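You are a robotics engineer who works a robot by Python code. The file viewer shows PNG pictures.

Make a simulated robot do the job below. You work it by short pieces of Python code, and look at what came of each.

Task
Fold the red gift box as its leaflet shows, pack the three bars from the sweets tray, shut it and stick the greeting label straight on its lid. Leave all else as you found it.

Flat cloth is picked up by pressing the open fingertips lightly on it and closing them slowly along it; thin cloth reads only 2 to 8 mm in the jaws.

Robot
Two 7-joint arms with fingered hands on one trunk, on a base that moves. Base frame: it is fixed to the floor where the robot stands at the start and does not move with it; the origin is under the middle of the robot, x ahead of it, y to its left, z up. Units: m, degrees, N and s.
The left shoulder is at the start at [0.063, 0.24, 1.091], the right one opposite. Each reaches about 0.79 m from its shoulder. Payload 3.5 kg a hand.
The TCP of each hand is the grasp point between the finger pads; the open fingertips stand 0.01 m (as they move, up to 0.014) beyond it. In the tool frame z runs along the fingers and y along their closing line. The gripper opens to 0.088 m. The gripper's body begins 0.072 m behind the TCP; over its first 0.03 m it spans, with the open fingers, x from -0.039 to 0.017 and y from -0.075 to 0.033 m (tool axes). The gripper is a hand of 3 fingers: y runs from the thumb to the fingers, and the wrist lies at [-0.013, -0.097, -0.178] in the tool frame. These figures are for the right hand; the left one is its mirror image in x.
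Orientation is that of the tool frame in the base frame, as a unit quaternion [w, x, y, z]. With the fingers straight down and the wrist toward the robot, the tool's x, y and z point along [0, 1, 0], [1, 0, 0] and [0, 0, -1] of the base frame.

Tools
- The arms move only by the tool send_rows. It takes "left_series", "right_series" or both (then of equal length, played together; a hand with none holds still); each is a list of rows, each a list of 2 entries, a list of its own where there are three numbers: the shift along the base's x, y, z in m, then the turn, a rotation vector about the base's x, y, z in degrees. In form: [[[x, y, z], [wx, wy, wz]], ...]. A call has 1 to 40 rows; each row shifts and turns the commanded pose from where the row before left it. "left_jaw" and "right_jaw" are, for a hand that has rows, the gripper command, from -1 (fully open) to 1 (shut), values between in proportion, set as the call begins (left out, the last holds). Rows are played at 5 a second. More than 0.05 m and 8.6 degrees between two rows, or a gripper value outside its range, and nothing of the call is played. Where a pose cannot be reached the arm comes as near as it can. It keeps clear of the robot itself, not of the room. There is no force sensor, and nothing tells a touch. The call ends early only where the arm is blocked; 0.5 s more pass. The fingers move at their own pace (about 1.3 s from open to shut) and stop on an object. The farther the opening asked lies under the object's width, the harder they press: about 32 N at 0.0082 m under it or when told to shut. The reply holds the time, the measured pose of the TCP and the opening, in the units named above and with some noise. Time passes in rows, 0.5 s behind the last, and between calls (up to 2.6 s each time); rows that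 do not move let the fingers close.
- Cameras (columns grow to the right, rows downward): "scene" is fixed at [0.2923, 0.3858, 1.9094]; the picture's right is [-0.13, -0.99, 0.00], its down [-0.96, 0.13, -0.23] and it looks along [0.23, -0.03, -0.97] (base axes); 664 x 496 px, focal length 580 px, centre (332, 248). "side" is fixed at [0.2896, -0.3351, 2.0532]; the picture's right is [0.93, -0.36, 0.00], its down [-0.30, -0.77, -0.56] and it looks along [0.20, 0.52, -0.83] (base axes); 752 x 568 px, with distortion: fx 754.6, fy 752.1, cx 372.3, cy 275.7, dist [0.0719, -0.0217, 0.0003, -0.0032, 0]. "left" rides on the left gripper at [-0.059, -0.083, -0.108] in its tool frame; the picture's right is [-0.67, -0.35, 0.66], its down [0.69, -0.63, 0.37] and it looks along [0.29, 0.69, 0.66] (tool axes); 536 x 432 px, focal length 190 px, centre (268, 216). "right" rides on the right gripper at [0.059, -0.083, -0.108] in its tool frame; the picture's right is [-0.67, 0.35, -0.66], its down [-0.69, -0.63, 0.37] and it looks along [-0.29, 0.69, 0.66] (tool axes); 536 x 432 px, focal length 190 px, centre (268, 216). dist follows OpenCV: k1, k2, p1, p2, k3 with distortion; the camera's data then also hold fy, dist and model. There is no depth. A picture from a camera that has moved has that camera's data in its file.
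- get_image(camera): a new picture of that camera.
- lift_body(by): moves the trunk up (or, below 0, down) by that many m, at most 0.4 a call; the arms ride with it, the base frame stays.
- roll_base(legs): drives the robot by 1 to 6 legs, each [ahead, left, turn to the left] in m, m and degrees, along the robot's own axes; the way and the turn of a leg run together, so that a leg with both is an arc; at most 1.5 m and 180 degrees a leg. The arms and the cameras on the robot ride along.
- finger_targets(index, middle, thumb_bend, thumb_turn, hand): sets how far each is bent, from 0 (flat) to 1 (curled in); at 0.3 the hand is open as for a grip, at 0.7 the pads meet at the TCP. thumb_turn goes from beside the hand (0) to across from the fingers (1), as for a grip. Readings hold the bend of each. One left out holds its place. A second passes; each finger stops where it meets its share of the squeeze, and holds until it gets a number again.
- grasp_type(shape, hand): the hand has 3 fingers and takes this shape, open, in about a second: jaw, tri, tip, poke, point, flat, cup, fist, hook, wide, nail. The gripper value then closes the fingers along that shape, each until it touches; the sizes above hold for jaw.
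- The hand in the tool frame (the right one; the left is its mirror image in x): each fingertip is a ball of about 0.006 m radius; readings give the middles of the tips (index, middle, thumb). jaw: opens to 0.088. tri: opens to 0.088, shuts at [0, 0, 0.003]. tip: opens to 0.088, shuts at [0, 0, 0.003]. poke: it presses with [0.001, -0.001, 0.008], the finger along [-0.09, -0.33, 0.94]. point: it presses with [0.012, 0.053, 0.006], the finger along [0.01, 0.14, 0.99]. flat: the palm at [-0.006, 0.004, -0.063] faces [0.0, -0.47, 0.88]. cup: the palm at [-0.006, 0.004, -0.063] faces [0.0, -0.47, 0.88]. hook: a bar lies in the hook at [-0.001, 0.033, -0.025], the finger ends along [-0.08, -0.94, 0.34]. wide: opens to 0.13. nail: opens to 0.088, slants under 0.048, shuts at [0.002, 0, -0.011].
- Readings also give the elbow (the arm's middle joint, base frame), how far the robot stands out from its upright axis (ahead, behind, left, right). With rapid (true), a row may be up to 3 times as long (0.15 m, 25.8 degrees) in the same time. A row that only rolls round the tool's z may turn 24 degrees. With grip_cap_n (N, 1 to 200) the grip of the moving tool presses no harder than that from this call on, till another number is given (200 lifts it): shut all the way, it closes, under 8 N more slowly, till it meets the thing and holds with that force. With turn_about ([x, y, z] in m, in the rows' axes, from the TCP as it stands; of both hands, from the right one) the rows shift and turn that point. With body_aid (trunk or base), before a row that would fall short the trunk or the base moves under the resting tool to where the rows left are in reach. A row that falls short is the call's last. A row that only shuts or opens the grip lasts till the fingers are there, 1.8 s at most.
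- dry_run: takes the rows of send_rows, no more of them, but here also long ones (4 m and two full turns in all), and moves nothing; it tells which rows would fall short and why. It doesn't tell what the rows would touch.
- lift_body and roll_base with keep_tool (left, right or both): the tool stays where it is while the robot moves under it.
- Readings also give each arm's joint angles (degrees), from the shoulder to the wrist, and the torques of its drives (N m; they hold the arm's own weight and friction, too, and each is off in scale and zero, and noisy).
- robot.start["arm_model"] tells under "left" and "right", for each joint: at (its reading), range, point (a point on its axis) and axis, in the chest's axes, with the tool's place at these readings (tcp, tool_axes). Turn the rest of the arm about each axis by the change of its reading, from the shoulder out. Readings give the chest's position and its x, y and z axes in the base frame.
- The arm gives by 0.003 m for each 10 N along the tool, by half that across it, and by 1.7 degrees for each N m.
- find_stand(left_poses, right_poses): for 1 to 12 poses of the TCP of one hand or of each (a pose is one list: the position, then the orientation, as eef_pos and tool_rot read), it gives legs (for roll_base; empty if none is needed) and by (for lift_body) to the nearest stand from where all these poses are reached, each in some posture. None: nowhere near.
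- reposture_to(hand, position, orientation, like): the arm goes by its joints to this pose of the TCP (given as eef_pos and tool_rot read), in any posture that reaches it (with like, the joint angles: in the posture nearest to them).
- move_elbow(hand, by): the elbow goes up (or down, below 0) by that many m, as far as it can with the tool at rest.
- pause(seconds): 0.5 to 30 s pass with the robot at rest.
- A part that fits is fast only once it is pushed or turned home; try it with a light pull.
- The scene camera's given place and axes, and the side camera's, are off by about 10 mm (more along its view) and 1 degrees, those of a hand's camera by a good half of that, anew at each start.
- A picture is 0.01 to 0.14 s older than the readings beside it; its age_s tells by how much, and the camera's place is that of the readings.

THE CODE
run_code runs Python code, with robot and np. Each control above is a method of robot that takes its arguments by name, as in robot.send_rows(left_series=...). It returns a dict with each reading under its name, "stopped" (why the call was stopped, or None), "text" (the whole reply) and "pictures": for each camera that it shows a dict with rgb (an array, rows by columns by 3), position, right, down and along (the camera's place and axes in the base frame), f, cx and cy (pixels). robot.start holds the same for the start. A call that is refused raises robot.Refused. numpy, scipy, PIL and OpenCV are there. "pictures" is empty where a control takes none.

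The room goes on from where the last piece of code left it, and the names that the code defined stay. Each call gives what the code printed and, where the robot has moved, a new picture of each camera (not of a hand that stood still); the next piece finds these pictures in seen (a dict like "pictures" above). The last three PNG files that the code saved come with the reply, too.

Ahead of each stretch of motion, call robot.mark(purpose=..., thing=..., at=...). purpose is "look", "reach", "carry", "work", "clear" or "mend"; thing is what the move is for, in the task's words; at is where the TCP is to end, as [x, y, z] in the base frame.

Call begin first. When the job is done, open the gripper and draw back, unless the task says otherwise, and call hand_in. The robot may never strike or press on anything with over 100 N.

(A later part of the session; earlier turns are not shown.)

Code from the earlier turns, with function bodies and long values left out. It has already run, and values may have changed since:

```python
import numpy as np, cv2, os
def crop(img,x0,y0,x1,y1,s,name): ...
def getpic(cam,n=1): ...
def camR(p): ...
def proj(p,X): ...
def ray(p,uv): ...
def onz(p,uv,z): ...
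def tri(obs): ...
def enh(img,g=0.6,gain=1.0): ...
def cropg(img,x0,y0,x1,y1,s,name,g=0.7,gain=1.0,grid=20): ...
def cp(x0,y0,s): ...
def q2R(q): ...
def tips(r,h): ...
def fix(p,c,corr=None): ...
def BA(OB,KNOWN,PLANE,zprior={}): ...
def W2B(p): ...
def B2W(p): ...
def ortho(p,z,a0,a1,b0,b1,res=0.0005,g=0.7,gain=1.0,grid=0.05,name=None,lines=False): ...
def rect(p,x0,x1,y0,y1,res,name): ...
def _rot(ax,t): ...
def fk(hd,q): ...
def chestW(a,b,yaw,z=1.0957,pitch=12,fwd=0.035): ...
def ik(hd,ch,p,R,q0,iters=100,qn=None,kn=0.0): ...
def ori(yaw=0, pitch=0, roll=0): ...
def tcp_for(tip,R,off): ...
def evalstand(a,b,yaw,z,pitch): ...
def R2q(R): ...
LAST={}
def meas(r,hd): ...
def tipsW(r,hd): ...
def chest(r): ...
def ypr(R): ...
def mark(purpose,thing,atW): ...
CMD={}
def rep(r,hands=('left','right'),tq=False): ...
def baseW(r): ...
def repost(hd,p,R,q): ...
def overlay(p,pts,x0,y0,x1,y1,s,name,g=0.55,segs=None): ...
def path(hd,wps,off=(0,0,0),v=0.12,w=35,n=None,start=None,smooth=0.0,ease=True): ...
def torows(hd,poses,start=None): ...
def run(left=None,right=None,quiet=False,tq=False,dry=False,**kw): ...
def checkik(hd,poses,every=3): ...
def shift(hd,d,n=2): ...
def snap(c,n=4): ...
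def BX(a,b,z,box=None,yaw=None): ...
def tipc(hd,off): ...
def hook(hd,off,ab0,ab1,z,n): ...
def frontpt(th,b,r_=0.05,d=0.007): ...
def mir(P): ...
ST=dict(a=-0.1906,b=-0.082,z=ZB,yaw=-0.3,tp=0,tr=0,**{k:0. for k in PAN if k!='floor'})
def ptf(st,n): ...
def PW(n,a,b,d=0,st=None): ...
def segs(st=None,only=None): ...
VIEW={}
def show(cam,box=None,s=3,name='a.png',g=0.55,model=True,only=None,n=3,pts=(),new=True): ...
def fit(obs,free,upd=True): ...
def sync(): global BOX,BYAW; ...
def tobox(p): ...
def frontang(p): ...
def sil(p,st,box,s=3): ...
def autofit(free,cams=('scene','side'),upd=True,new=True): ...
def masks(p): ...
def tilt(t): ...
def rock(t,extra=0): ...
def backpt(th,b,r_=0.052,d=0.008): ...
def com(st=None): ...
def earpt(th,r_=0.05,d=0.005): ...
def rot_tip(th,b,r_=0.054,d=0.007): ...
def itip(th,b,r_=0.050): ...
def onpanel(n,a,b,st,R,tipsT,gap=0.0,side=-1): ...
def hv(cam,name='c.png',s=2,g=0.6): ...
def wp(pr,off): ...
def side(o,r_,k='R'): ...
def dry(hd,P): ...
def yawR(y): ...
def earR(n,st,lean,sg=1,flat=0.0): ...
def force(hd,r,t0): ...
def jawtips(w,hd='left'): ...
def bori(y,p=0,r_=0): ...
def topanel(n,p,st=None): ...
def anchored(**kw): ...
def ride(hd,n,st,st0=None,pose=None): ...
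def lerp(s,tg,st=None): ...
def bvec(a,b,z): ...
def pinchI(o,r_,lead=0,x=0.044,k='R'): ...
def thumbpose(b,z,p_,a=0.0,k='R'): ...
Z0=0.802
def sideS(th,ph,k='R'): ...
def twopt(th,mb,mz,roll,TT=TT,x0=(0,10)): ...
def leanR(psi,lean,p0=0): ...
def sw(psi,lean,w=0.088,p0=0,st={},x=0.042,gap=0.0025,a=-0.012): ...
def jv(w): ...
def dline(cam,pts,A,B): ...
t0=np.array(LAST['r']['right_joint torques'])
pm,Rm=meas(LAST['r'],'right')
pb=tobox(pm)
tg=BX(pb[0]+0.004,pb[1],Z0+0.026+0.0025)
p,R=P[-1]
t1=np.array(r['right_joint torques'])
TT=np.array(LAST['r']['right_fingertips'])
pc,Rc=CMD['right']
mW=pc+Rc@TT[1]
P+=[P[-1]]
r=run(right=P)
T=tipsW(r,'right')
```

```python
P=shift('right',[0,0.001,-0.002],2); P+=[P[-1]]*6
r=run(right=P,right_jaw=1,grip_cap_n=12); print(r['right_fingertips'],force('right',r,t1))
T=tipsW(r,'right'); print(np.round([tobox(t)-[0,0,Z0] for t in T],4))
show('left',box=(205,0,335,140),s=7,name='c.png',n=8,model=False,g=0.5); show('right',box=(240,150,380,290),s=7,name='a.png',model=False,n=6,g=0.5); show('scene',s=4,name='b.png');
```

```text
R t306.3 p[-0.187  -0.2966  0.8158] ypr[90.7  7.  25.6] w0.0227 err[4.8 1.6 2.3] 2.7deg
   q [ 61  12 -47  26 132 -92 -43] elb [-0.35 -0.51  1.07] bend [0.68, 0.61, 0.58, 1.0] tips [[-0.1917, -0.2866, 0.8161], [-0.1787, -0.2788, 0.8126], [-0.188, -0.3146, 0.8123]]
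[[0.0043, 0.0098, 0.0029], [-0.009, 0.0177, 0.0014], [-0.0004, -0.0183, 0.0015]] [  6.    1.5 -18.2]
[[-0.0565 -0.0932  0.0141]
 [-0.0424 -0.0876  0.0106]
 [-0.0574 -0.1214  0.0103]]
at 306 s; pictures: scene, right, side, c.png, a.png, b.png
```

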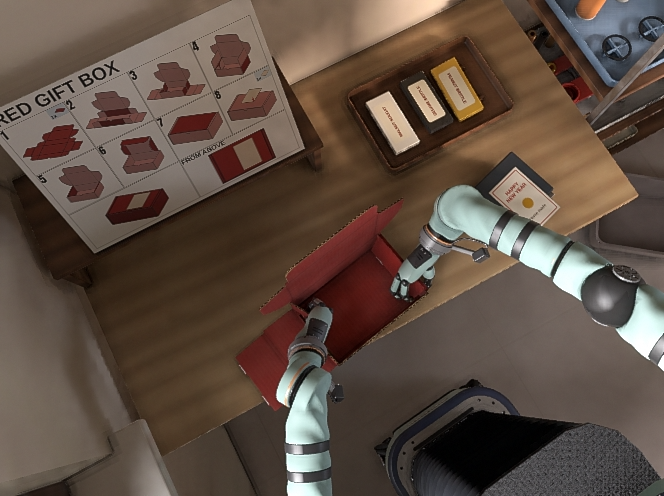

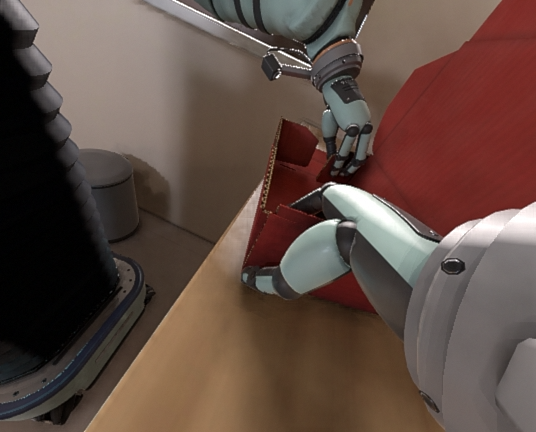

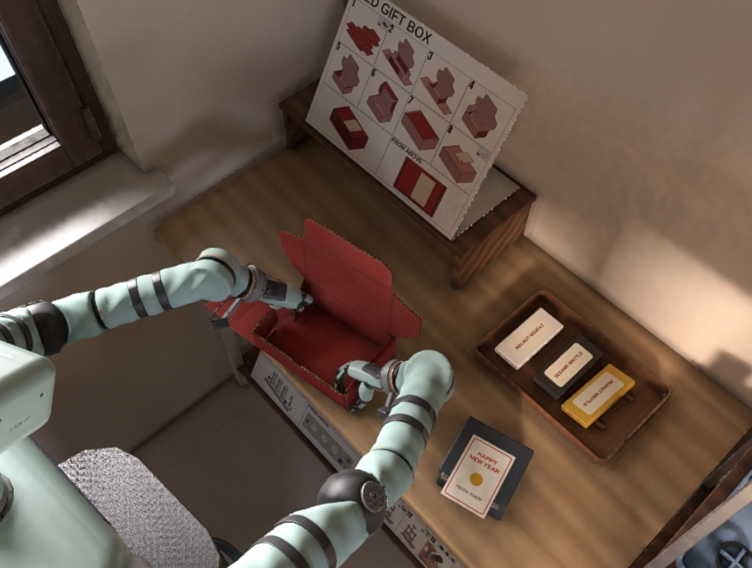

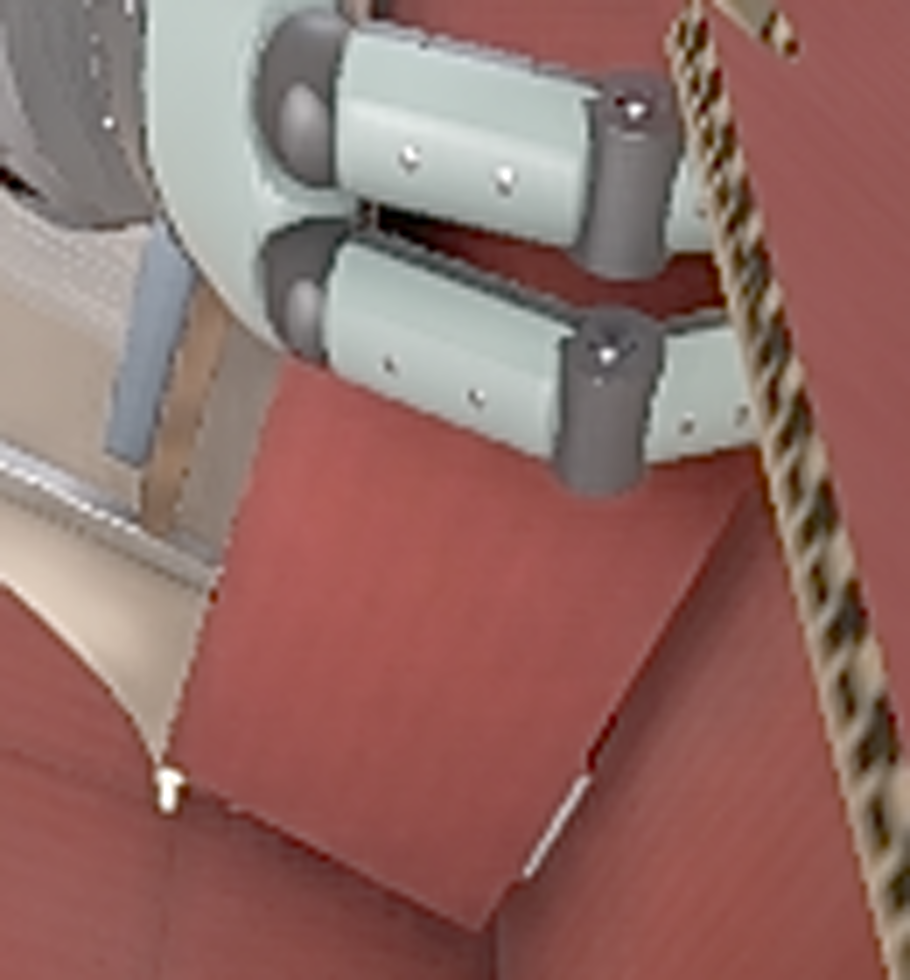

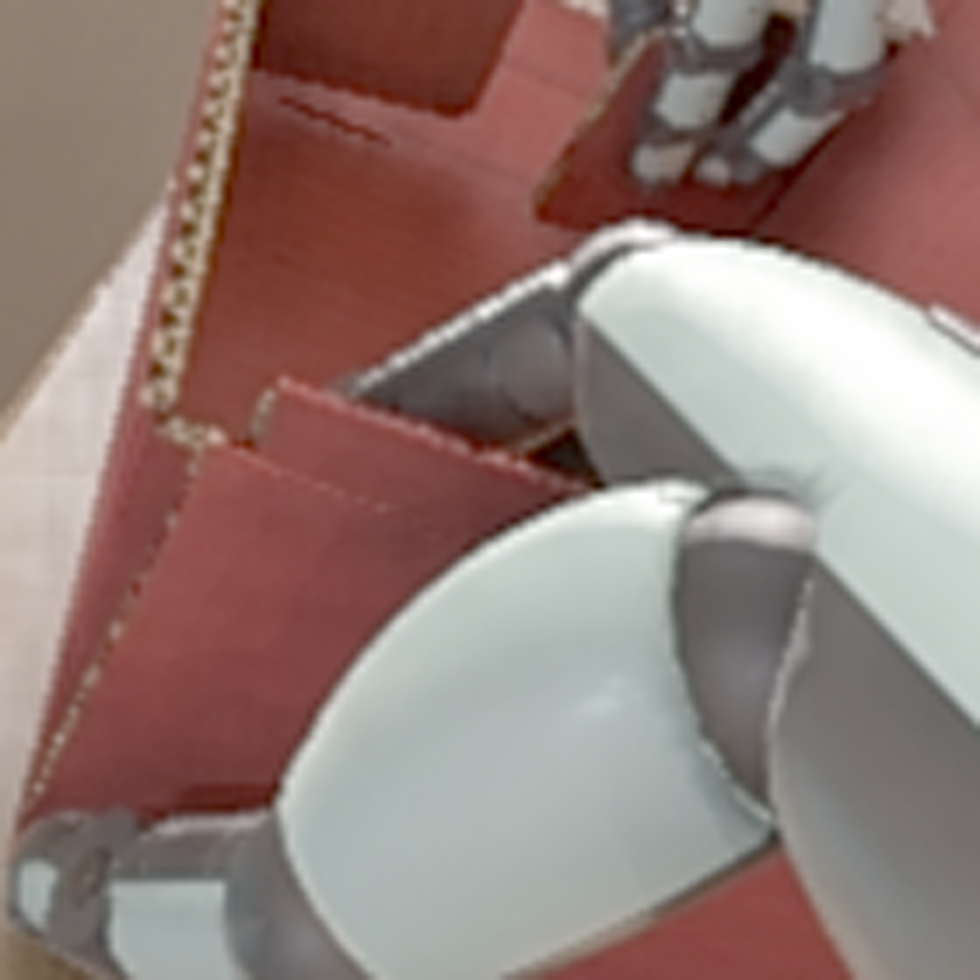

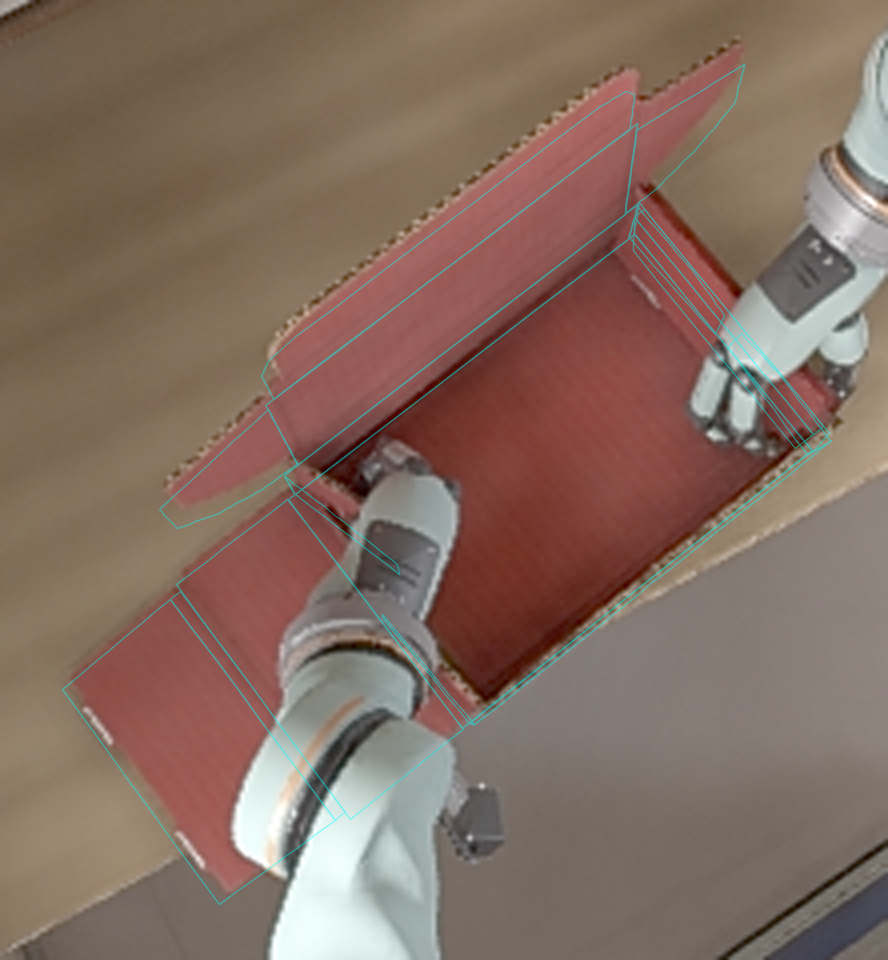

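```python
P=shift('right',[0,0,0.003],2); P+=[P[-1]]*5
r=run(right=P,right_jaw=1,grip_cap_n=22); print(r['right_fingertips'],force('right',r,t1))
T=tipsW(r,'right'); print(np.round([tobox(t)-[0,0,Z0] for t in T],4))
show('left',box=(205,0,335,140),s=7,name='c.png',n=8,model=False,g=0.5); show('right',box=(240,150,380,290),s=7,name='a.png',model=False,n=6,g=0.5); show('scene',s=4,name='b.png');
```

```text
R t307.9 p[-0.1876 -0.296   0.8175] ypr[90.8  6.4 26.1] w0.0143 err[4.2 2.2 1. ] 2.7deg
   q [ 60  13 -47  29 131 -92 -40] elb [-0.35 -0.51  1.07] bend [0.73, 0.7, 0.6, 1.0] tips [[-0.1916, -0.2941, 0.8209], [-0.179, -0.2863, 0.8145], [-0.1886, -0.3127, 0.8136]]
[[0.0051, 0.002, -0.0011], [-0.0091, 0.0096, -0.0001], [-0.0006, -0.0171, 0.0022]] [ 1.4  1.  -9.2]
[[-0.0576 -0.1007  0.0189]
 [-0.0439 -0.095   0.0125]
 [-0.0577 -0.1195  0.0116]]
at 308 s; pictures: scene, right, side, c.png, a.png, b.png
```

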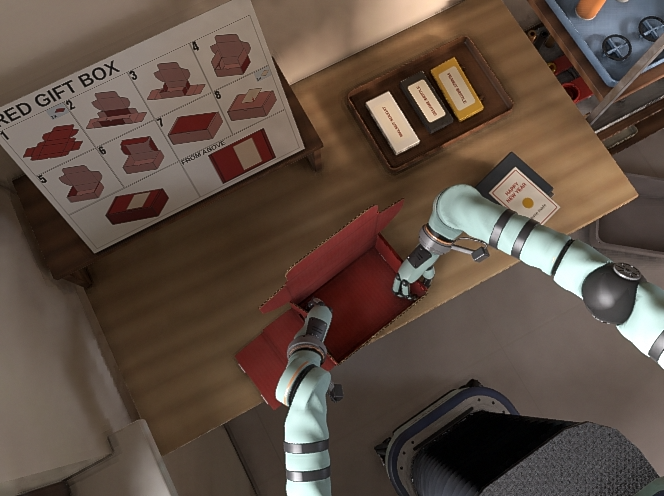

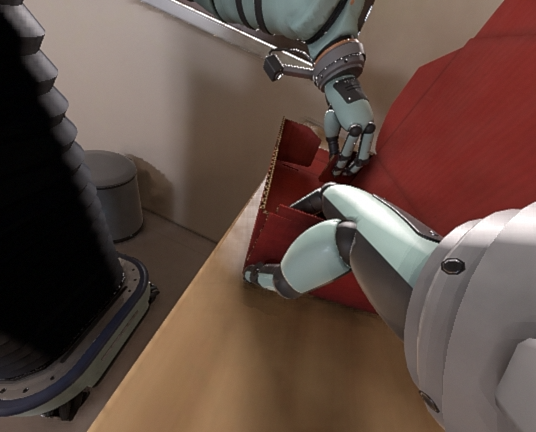

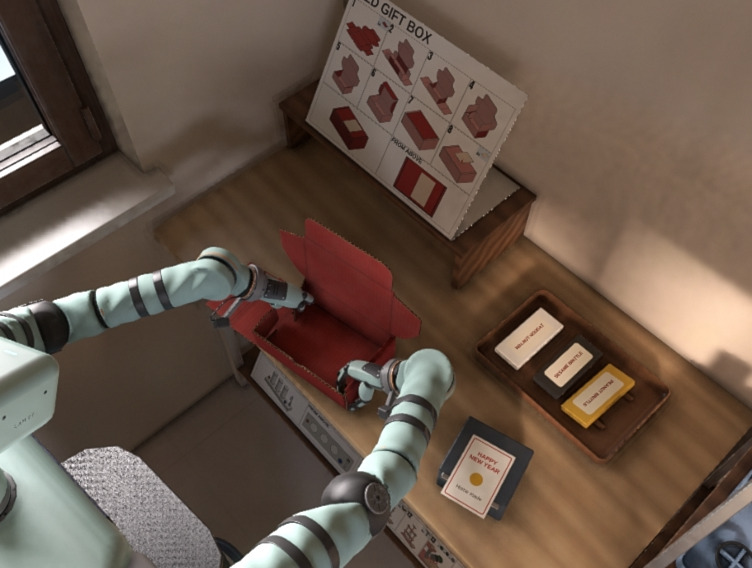

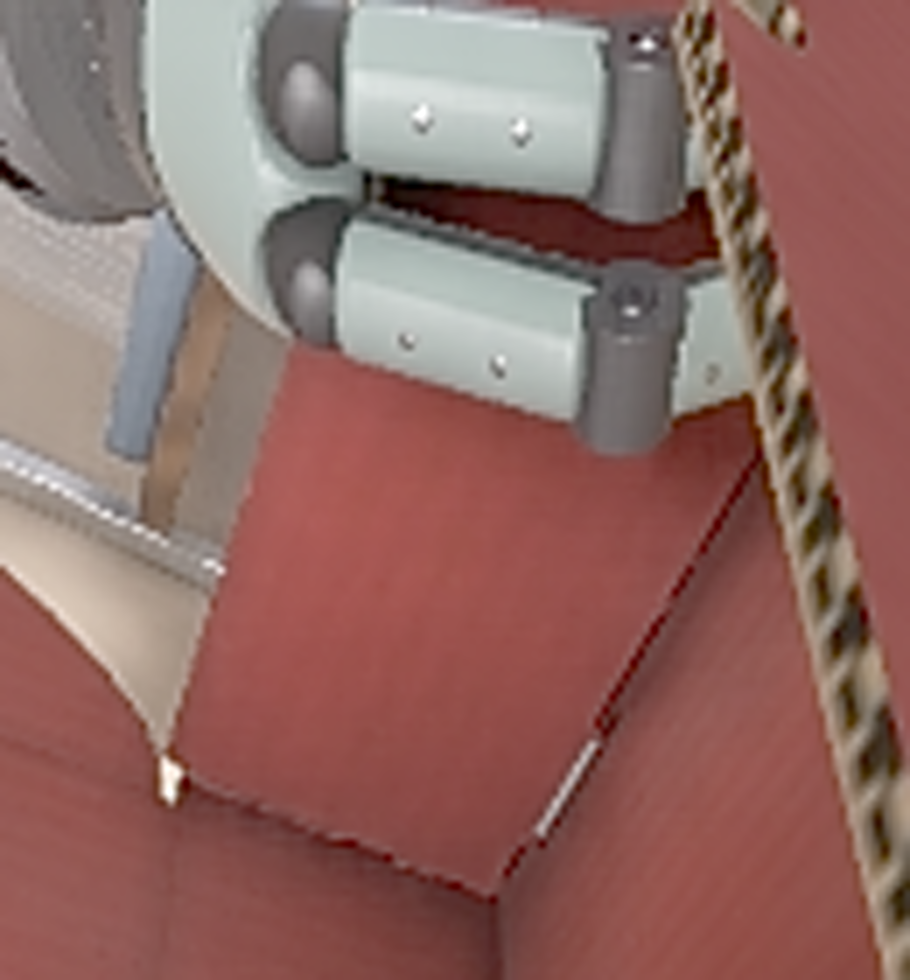

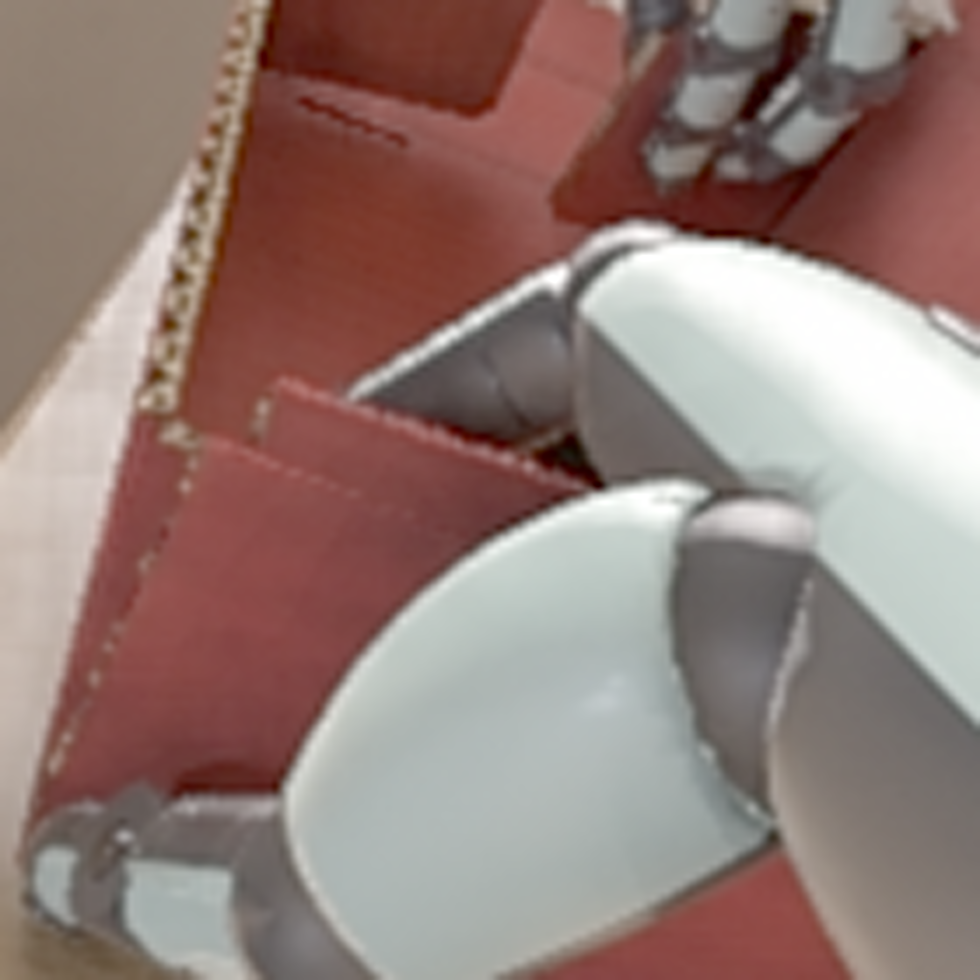

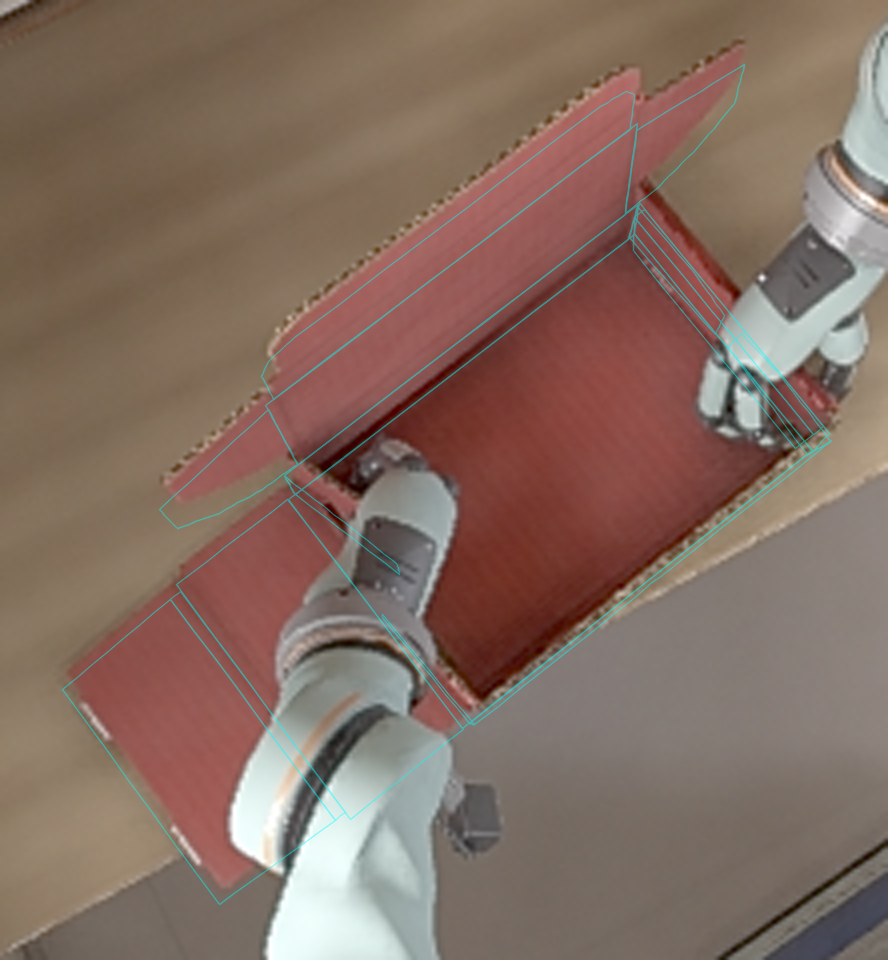

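```python
show('left',box=(215,65,325,145),s=10,name='c.png',n=10,model=False,g=0.5); show('right',box=(255,195,295,230),s=24,name='a.png',model=False,n=8,g=0.5)
p_,c_=VIEW['right']; X=PW('OR',-0.066,-0.177,0,ST); print((proj(p_,W2B(X))[0]-[255,195])*24)
for d in ([1,0,0],[0,1,0],[0,0,1]): print(d,np.round((proj(p_,W2B(X+0.001*bvec(*d)))[0]-proj(p_,W2B(X))[0])*24,1))
```

```text
[225.27749229 162.08254546]
[1, 0, 0] [37.  13.2]
[0, 1, 0] [  5.6 -23.1]
[0, 0, 1] [ 12.3 -29.2]
at 308 s; pictures: c.png, a.png
```

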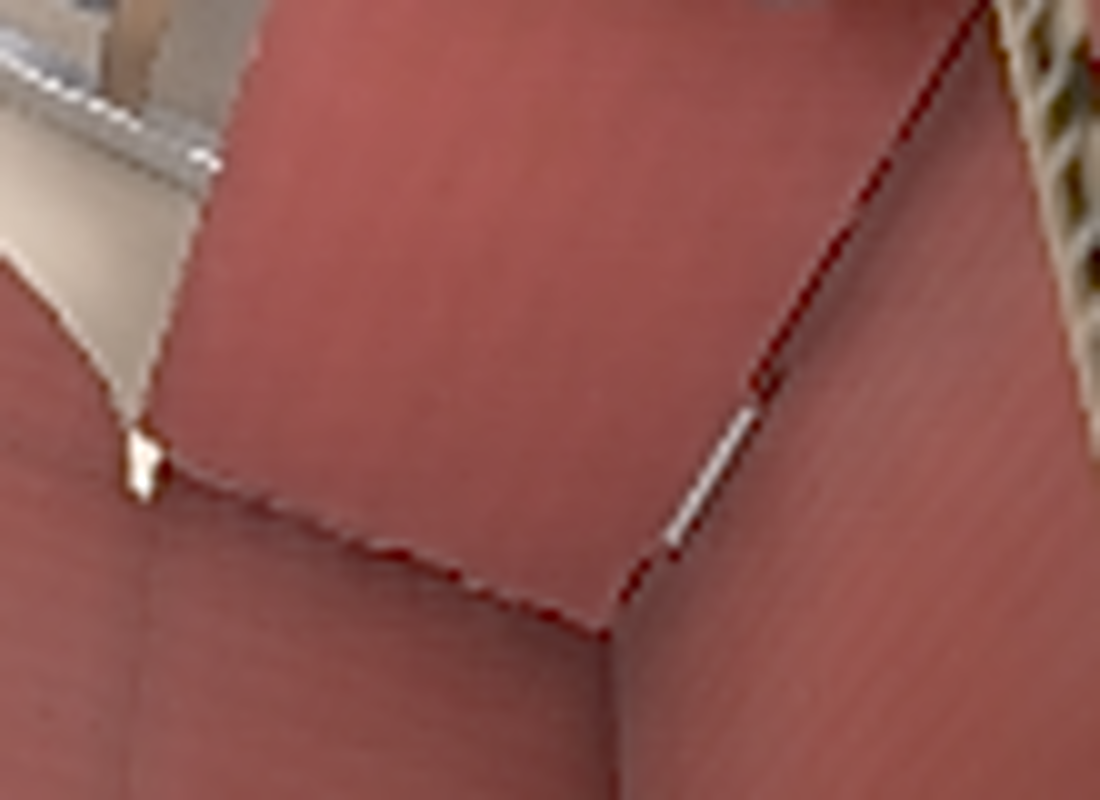

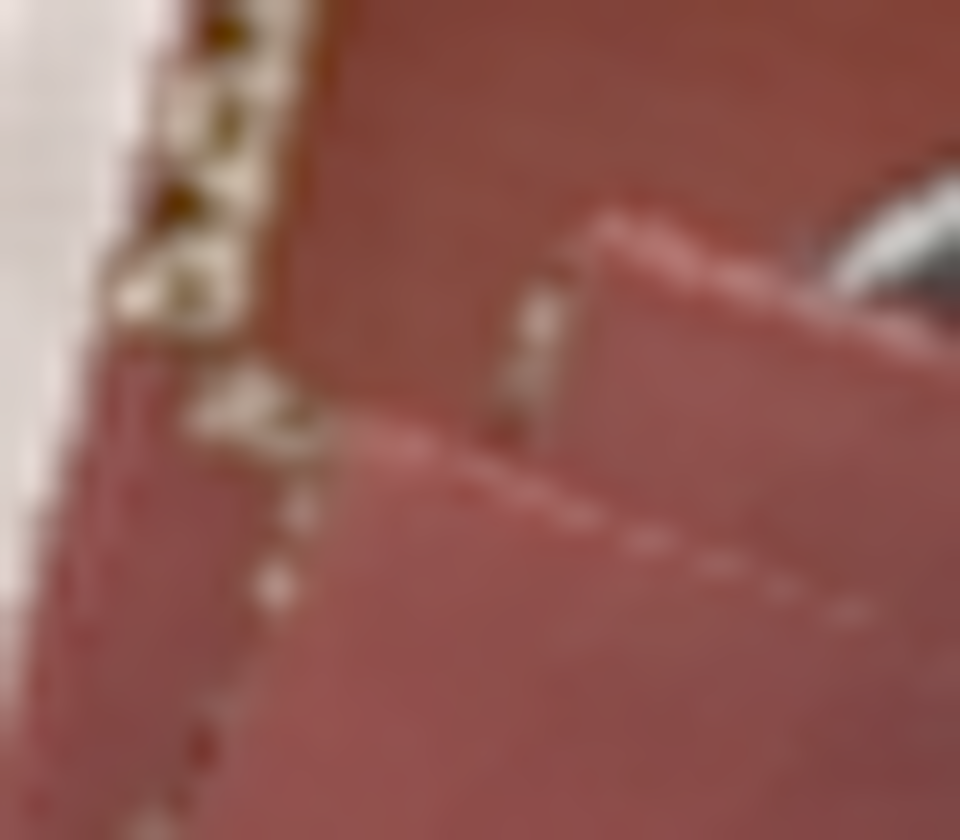

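```python
P=[CMD['right']]+shift('right',[0,0,-0.008],3); P+=[P[-1]]*2
r=run(right=P,grip_cap_n=5); print(r['right_fingertips'],force('right',r,t1))
T=tipsW(r,'right'); print(np.round([tobox(t)-[0,0,Z0] for t in T],4))
show('left',box=(215,65,325,145),s=10,name='c.png',n=10,model=False,g=0.5); show('right',box=(255,190,295,225),s=24,name='a.png',model=False,n=8,g=0.5); show('scene',s=4,name='b.png');
```

```text
R t309.5 p[-0.1851 -0.2942  0.8151] ypr[90.7  7.3 25. ] w0.0209 err[6.7 3.9 6.6] 3.1deg
   q [ 62  11 -46  22 132 -92 -45] elb [-0.35 -0.5   1.08] bend [0.67, 0.62, 0.59, 1.0] tips [[-0.1884, -0.2827, 0.8154], [-0.1767, -0.2777, 0.8113], [-0.1887, -0.3147, 0.8111]]
[[0.003, 0.0113, 0.0025], [-0.0094, 0.0163, 0.0019], [0.0018, -0.0209, 0.0026]] [  8.7   1.6 -28.2]
[[-0.0526 -0.0899  0.0134]
 [-0.0402 -0.0869  0.0093]
 [-0.0581 -0.1214  0.0091]]
at 310 s; pictures: scene, right, side, c.png, a.png, b.png
```

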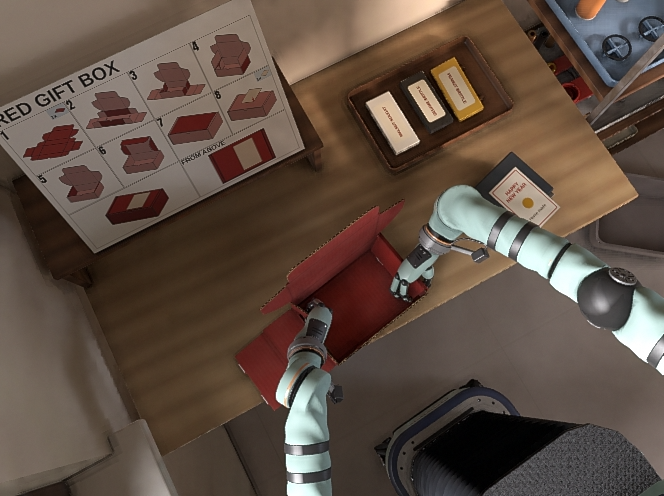

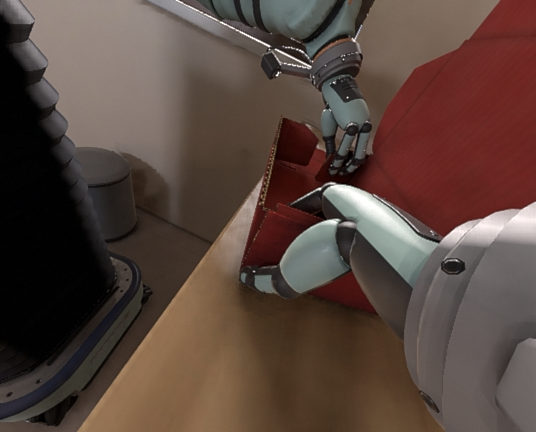

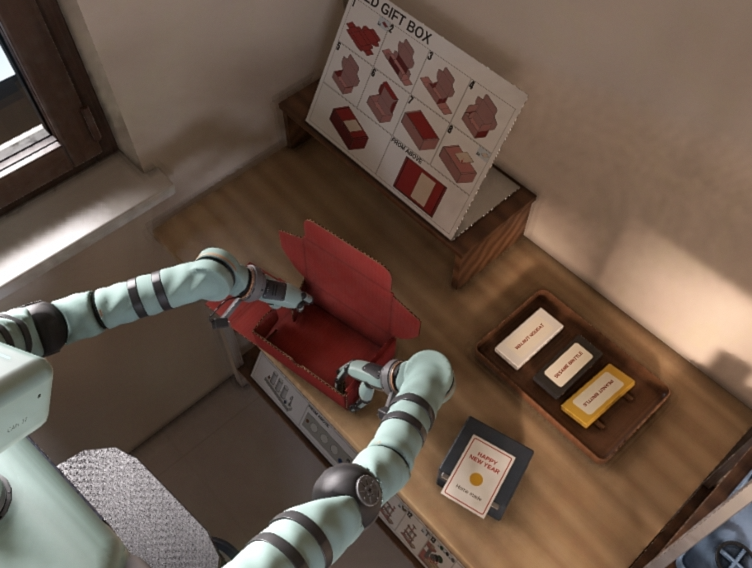

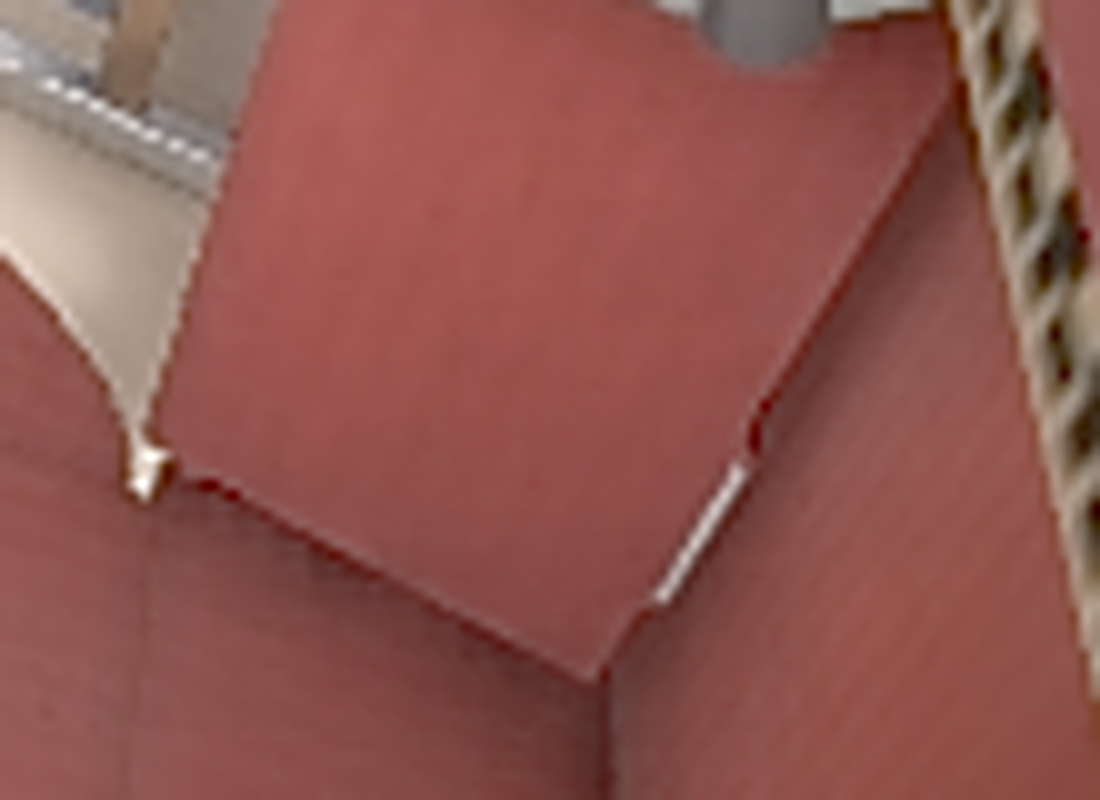

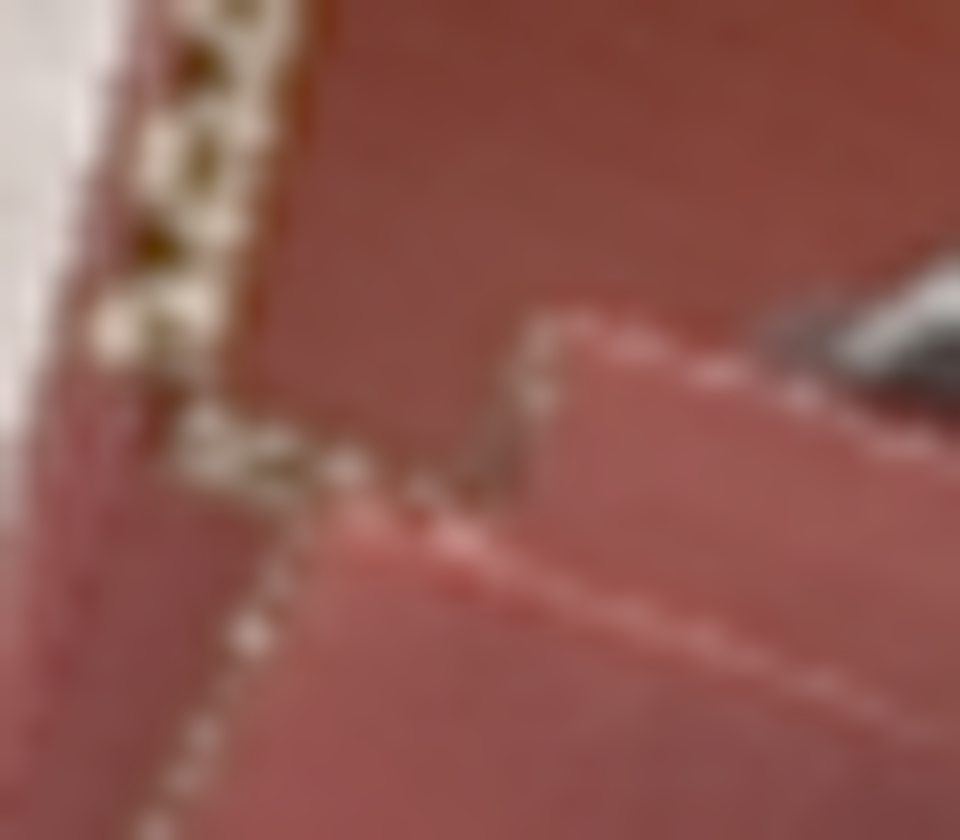

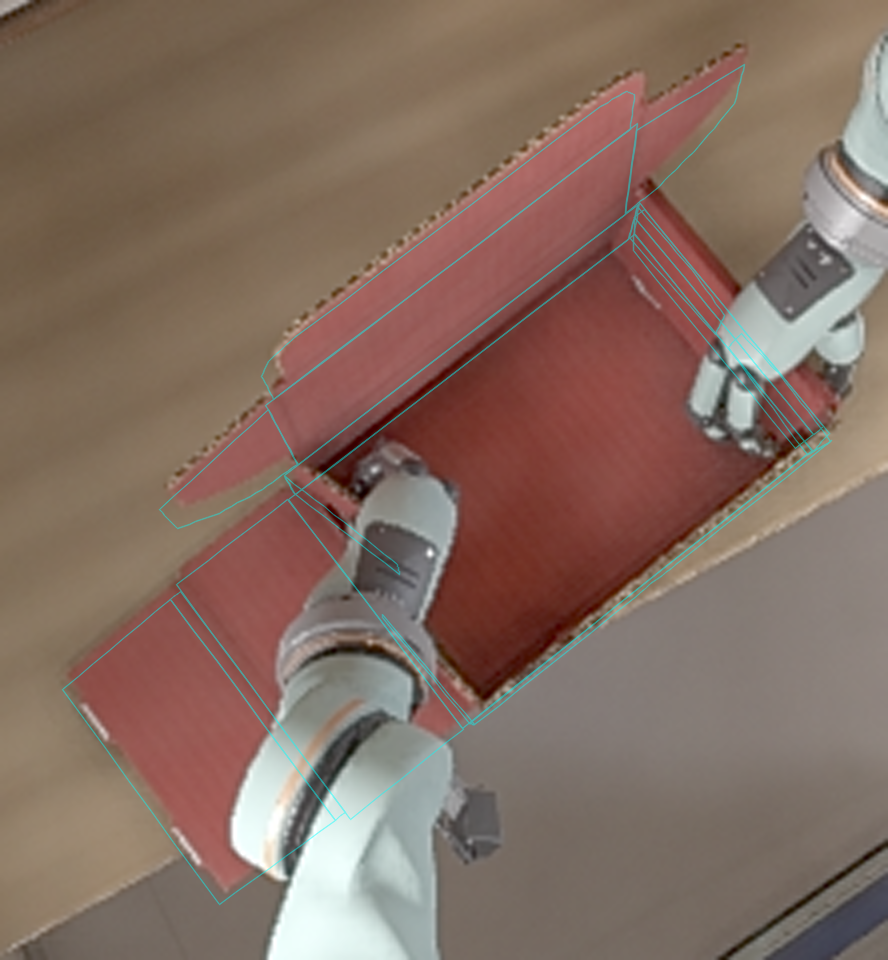

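```python
PALM=np.array([-0.022,0.012,-0.058]); pc,Rc=CMD['right']; pw=pc+Rc@PALM
P=path('right',[(pw+[0,0,0.005],bori(82,1,29))],off=PALM,n=4); P+=[P[-1]]*5; checkik('right',P)
r=run(right=P,right_jaw=1,grip_cap_n=200); print(r['right_fingertips'],force('right',r,t1))
T=tipsW(r,'right'); print(np.round([tobox(t)-[0,0,Z0] for t in T],4))
show('left',box=(215,65,325,145),s=10,name='c.png',n=10,model=False,g=0.5); show('right',box=(250,185,295,225),s=24,name='a.png',model=False,n=8,g=0.5); show('scene',s=4,name='b.png');
```

```text
right ik err 0.0115 margin 4 [ 67.  12. -78.  20. 160. -91. -46.] end [ 68.  13. -79.  21. 160. -92. -44.] elbow [-0.34 -0.49  1.09]
R t312.7 p[-0.1846 -0.3039  0.8162] ypr[91.8  0.5 26.6] w0.0072 err[7.2 2.3 1.1] 2.6deg
   q [  65    4  -14   13   99 -103  -42] elb [-0.35 -0.47  1.09] bend [0.72, 0.71, 0.65, 1.0] tips [[-0.1887, -0.2994, 0.8172], [-0.1767, -0.2963, 0.8124], [-0.1849, -0.3148, 0.8138]]
[[0.004, 0.0046, 0.0009], [-0.009, 0.0073, -0.0002], [-0.0005, -0.011, 0.0023]] [-2.6 -3.3 -7.8]
[[-0.0556 -0.1063  0.0152]
 [-0.0433 -0.1052  0.0104]
 [-0.0544 -0.1222  0.0118]]
at 313 s; pictures: scene, right, side, c.png, a.png, b.png
```

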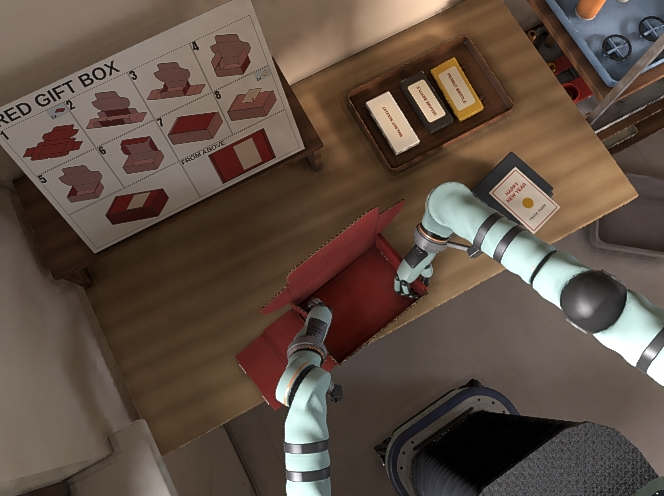

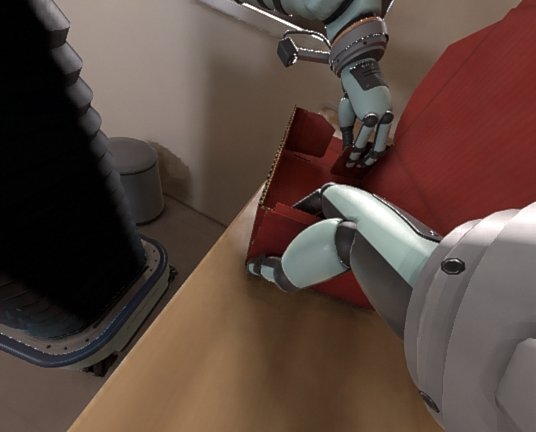

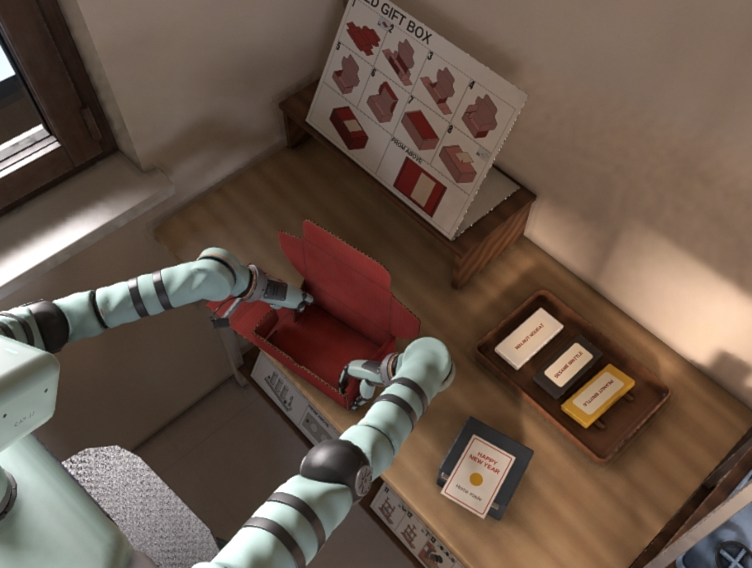

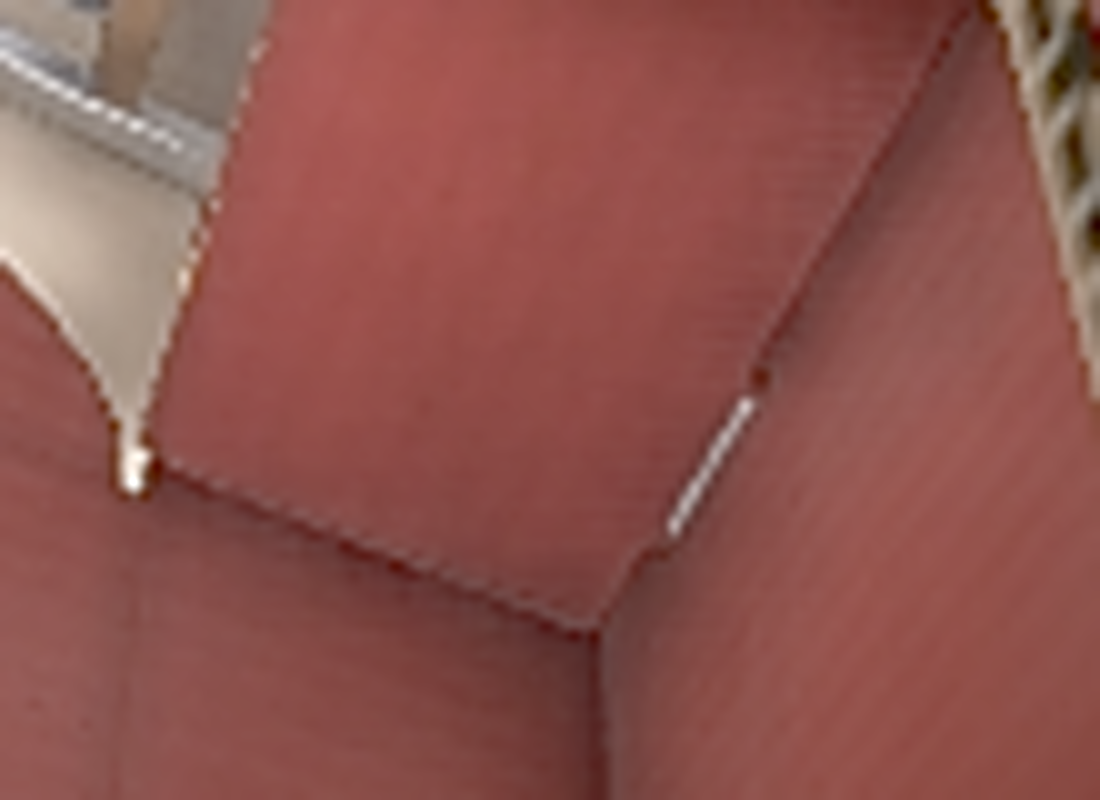

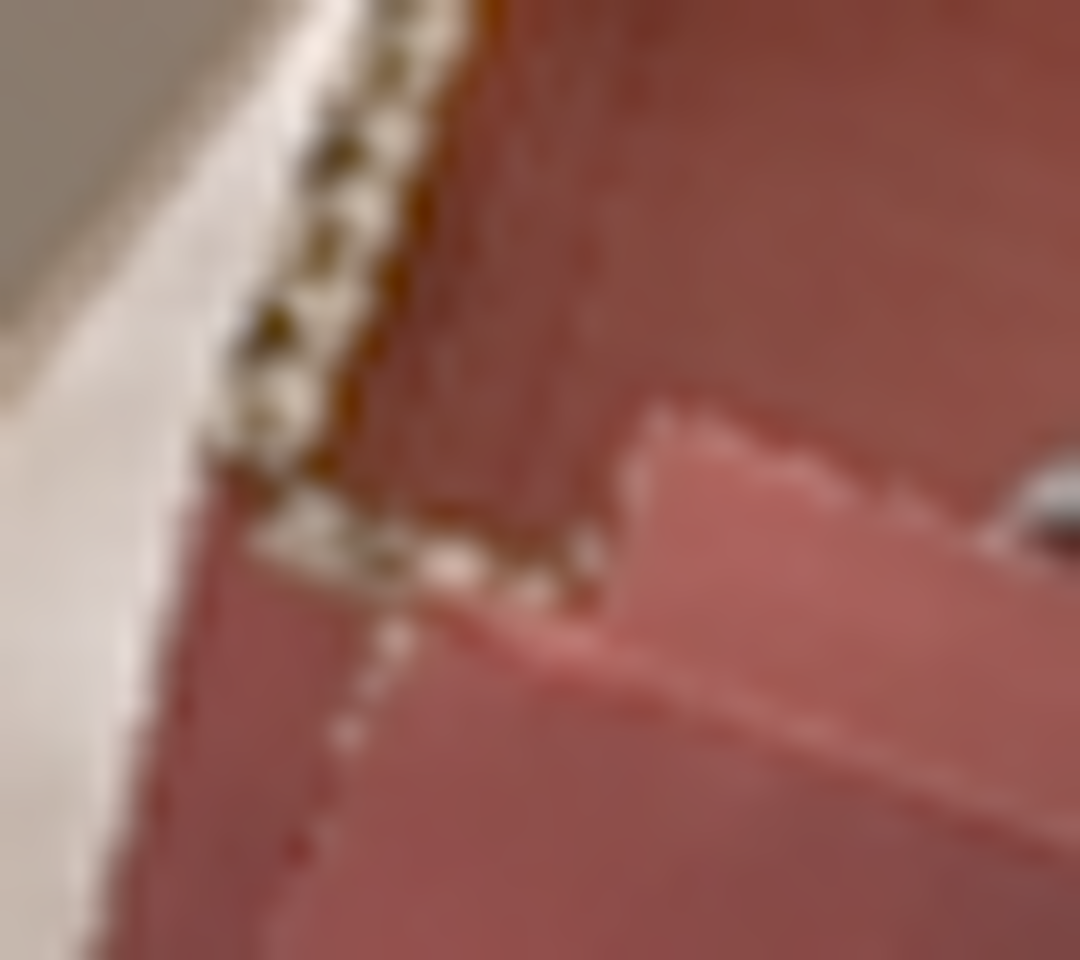

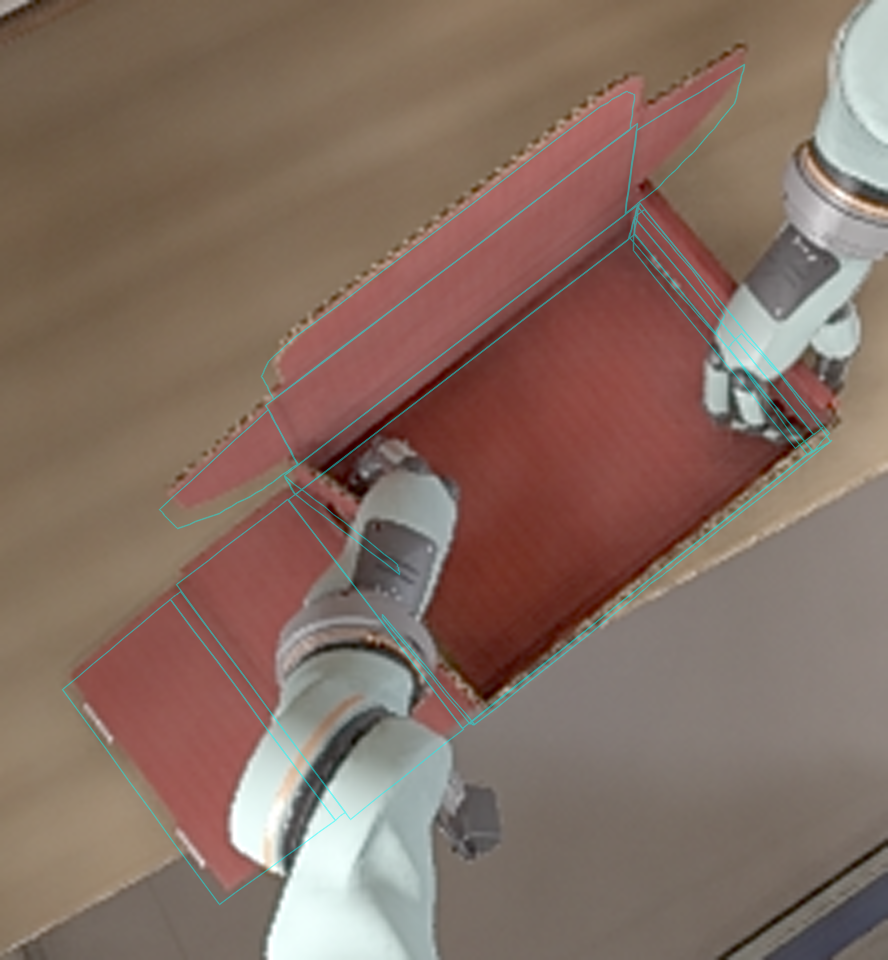

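```python
pc,Rc=CMD['right']
r=run(right=shift('right',[-0.001,0,-0.004],2),quiet=True); print(r['stopped'],force('right',r,t1))
pm,Rm=meas(r,'right')
P=path('right',[(pm+[0,0,0.010],bori(86,2,20))],n=4); P+=[P[-1]]
mark('clear','red gift box: right wall',P[-1][0])
r=run(right=P,right_jaw=jv(0.04)); print(r['right_fingertips'],force('right',r,t1))
T=tipsW(r,'right'); print(np.round([tobox(t)-[0,0,Z0] for t in T],4))
show('left',box=(205,0,335,140),s=7,name='c.png',n=10,model=False,g=0.5); show('right',box=(200,150,380,330),s=6,name='a.png',model=False,n=4,g=0.5); show('scene',s=4,name='b.png');
```

```text
None [-2.4 -3.6 -8. ]
R t314.7 p[-0.1854 -0.3048  0.8292] ypr[95.1  2.  19.6] w0.0432 err[-0.8 -0.9  3. ] 0.4deg
   q [  53    8  -16   42  100 -109  -31] elb [-0.37 -0.51  1.04] bend [0.51, 0.47, 0.52, 1.0] tips [[-0.1936, -0.2768, 0.8292], [-0.1804, -0.2722, 0.8244], [-0.1833, -0.3318, 0.825]]
[[0.0053, 0.0286, 0.0029], [-0.0091, 0.032, 0.003], [-0.0012, -0.0272, 0.0031]] [-2.3  1.4  1. ]
[[-0.0568 -0.0832  0.0272]
 [-0.043  -0.0808  0.0224]
 [-0.0555 -0.1392  0.023 ]]
at 315 s; pictures: scene, right, side, c.png, a.png, b.png
```

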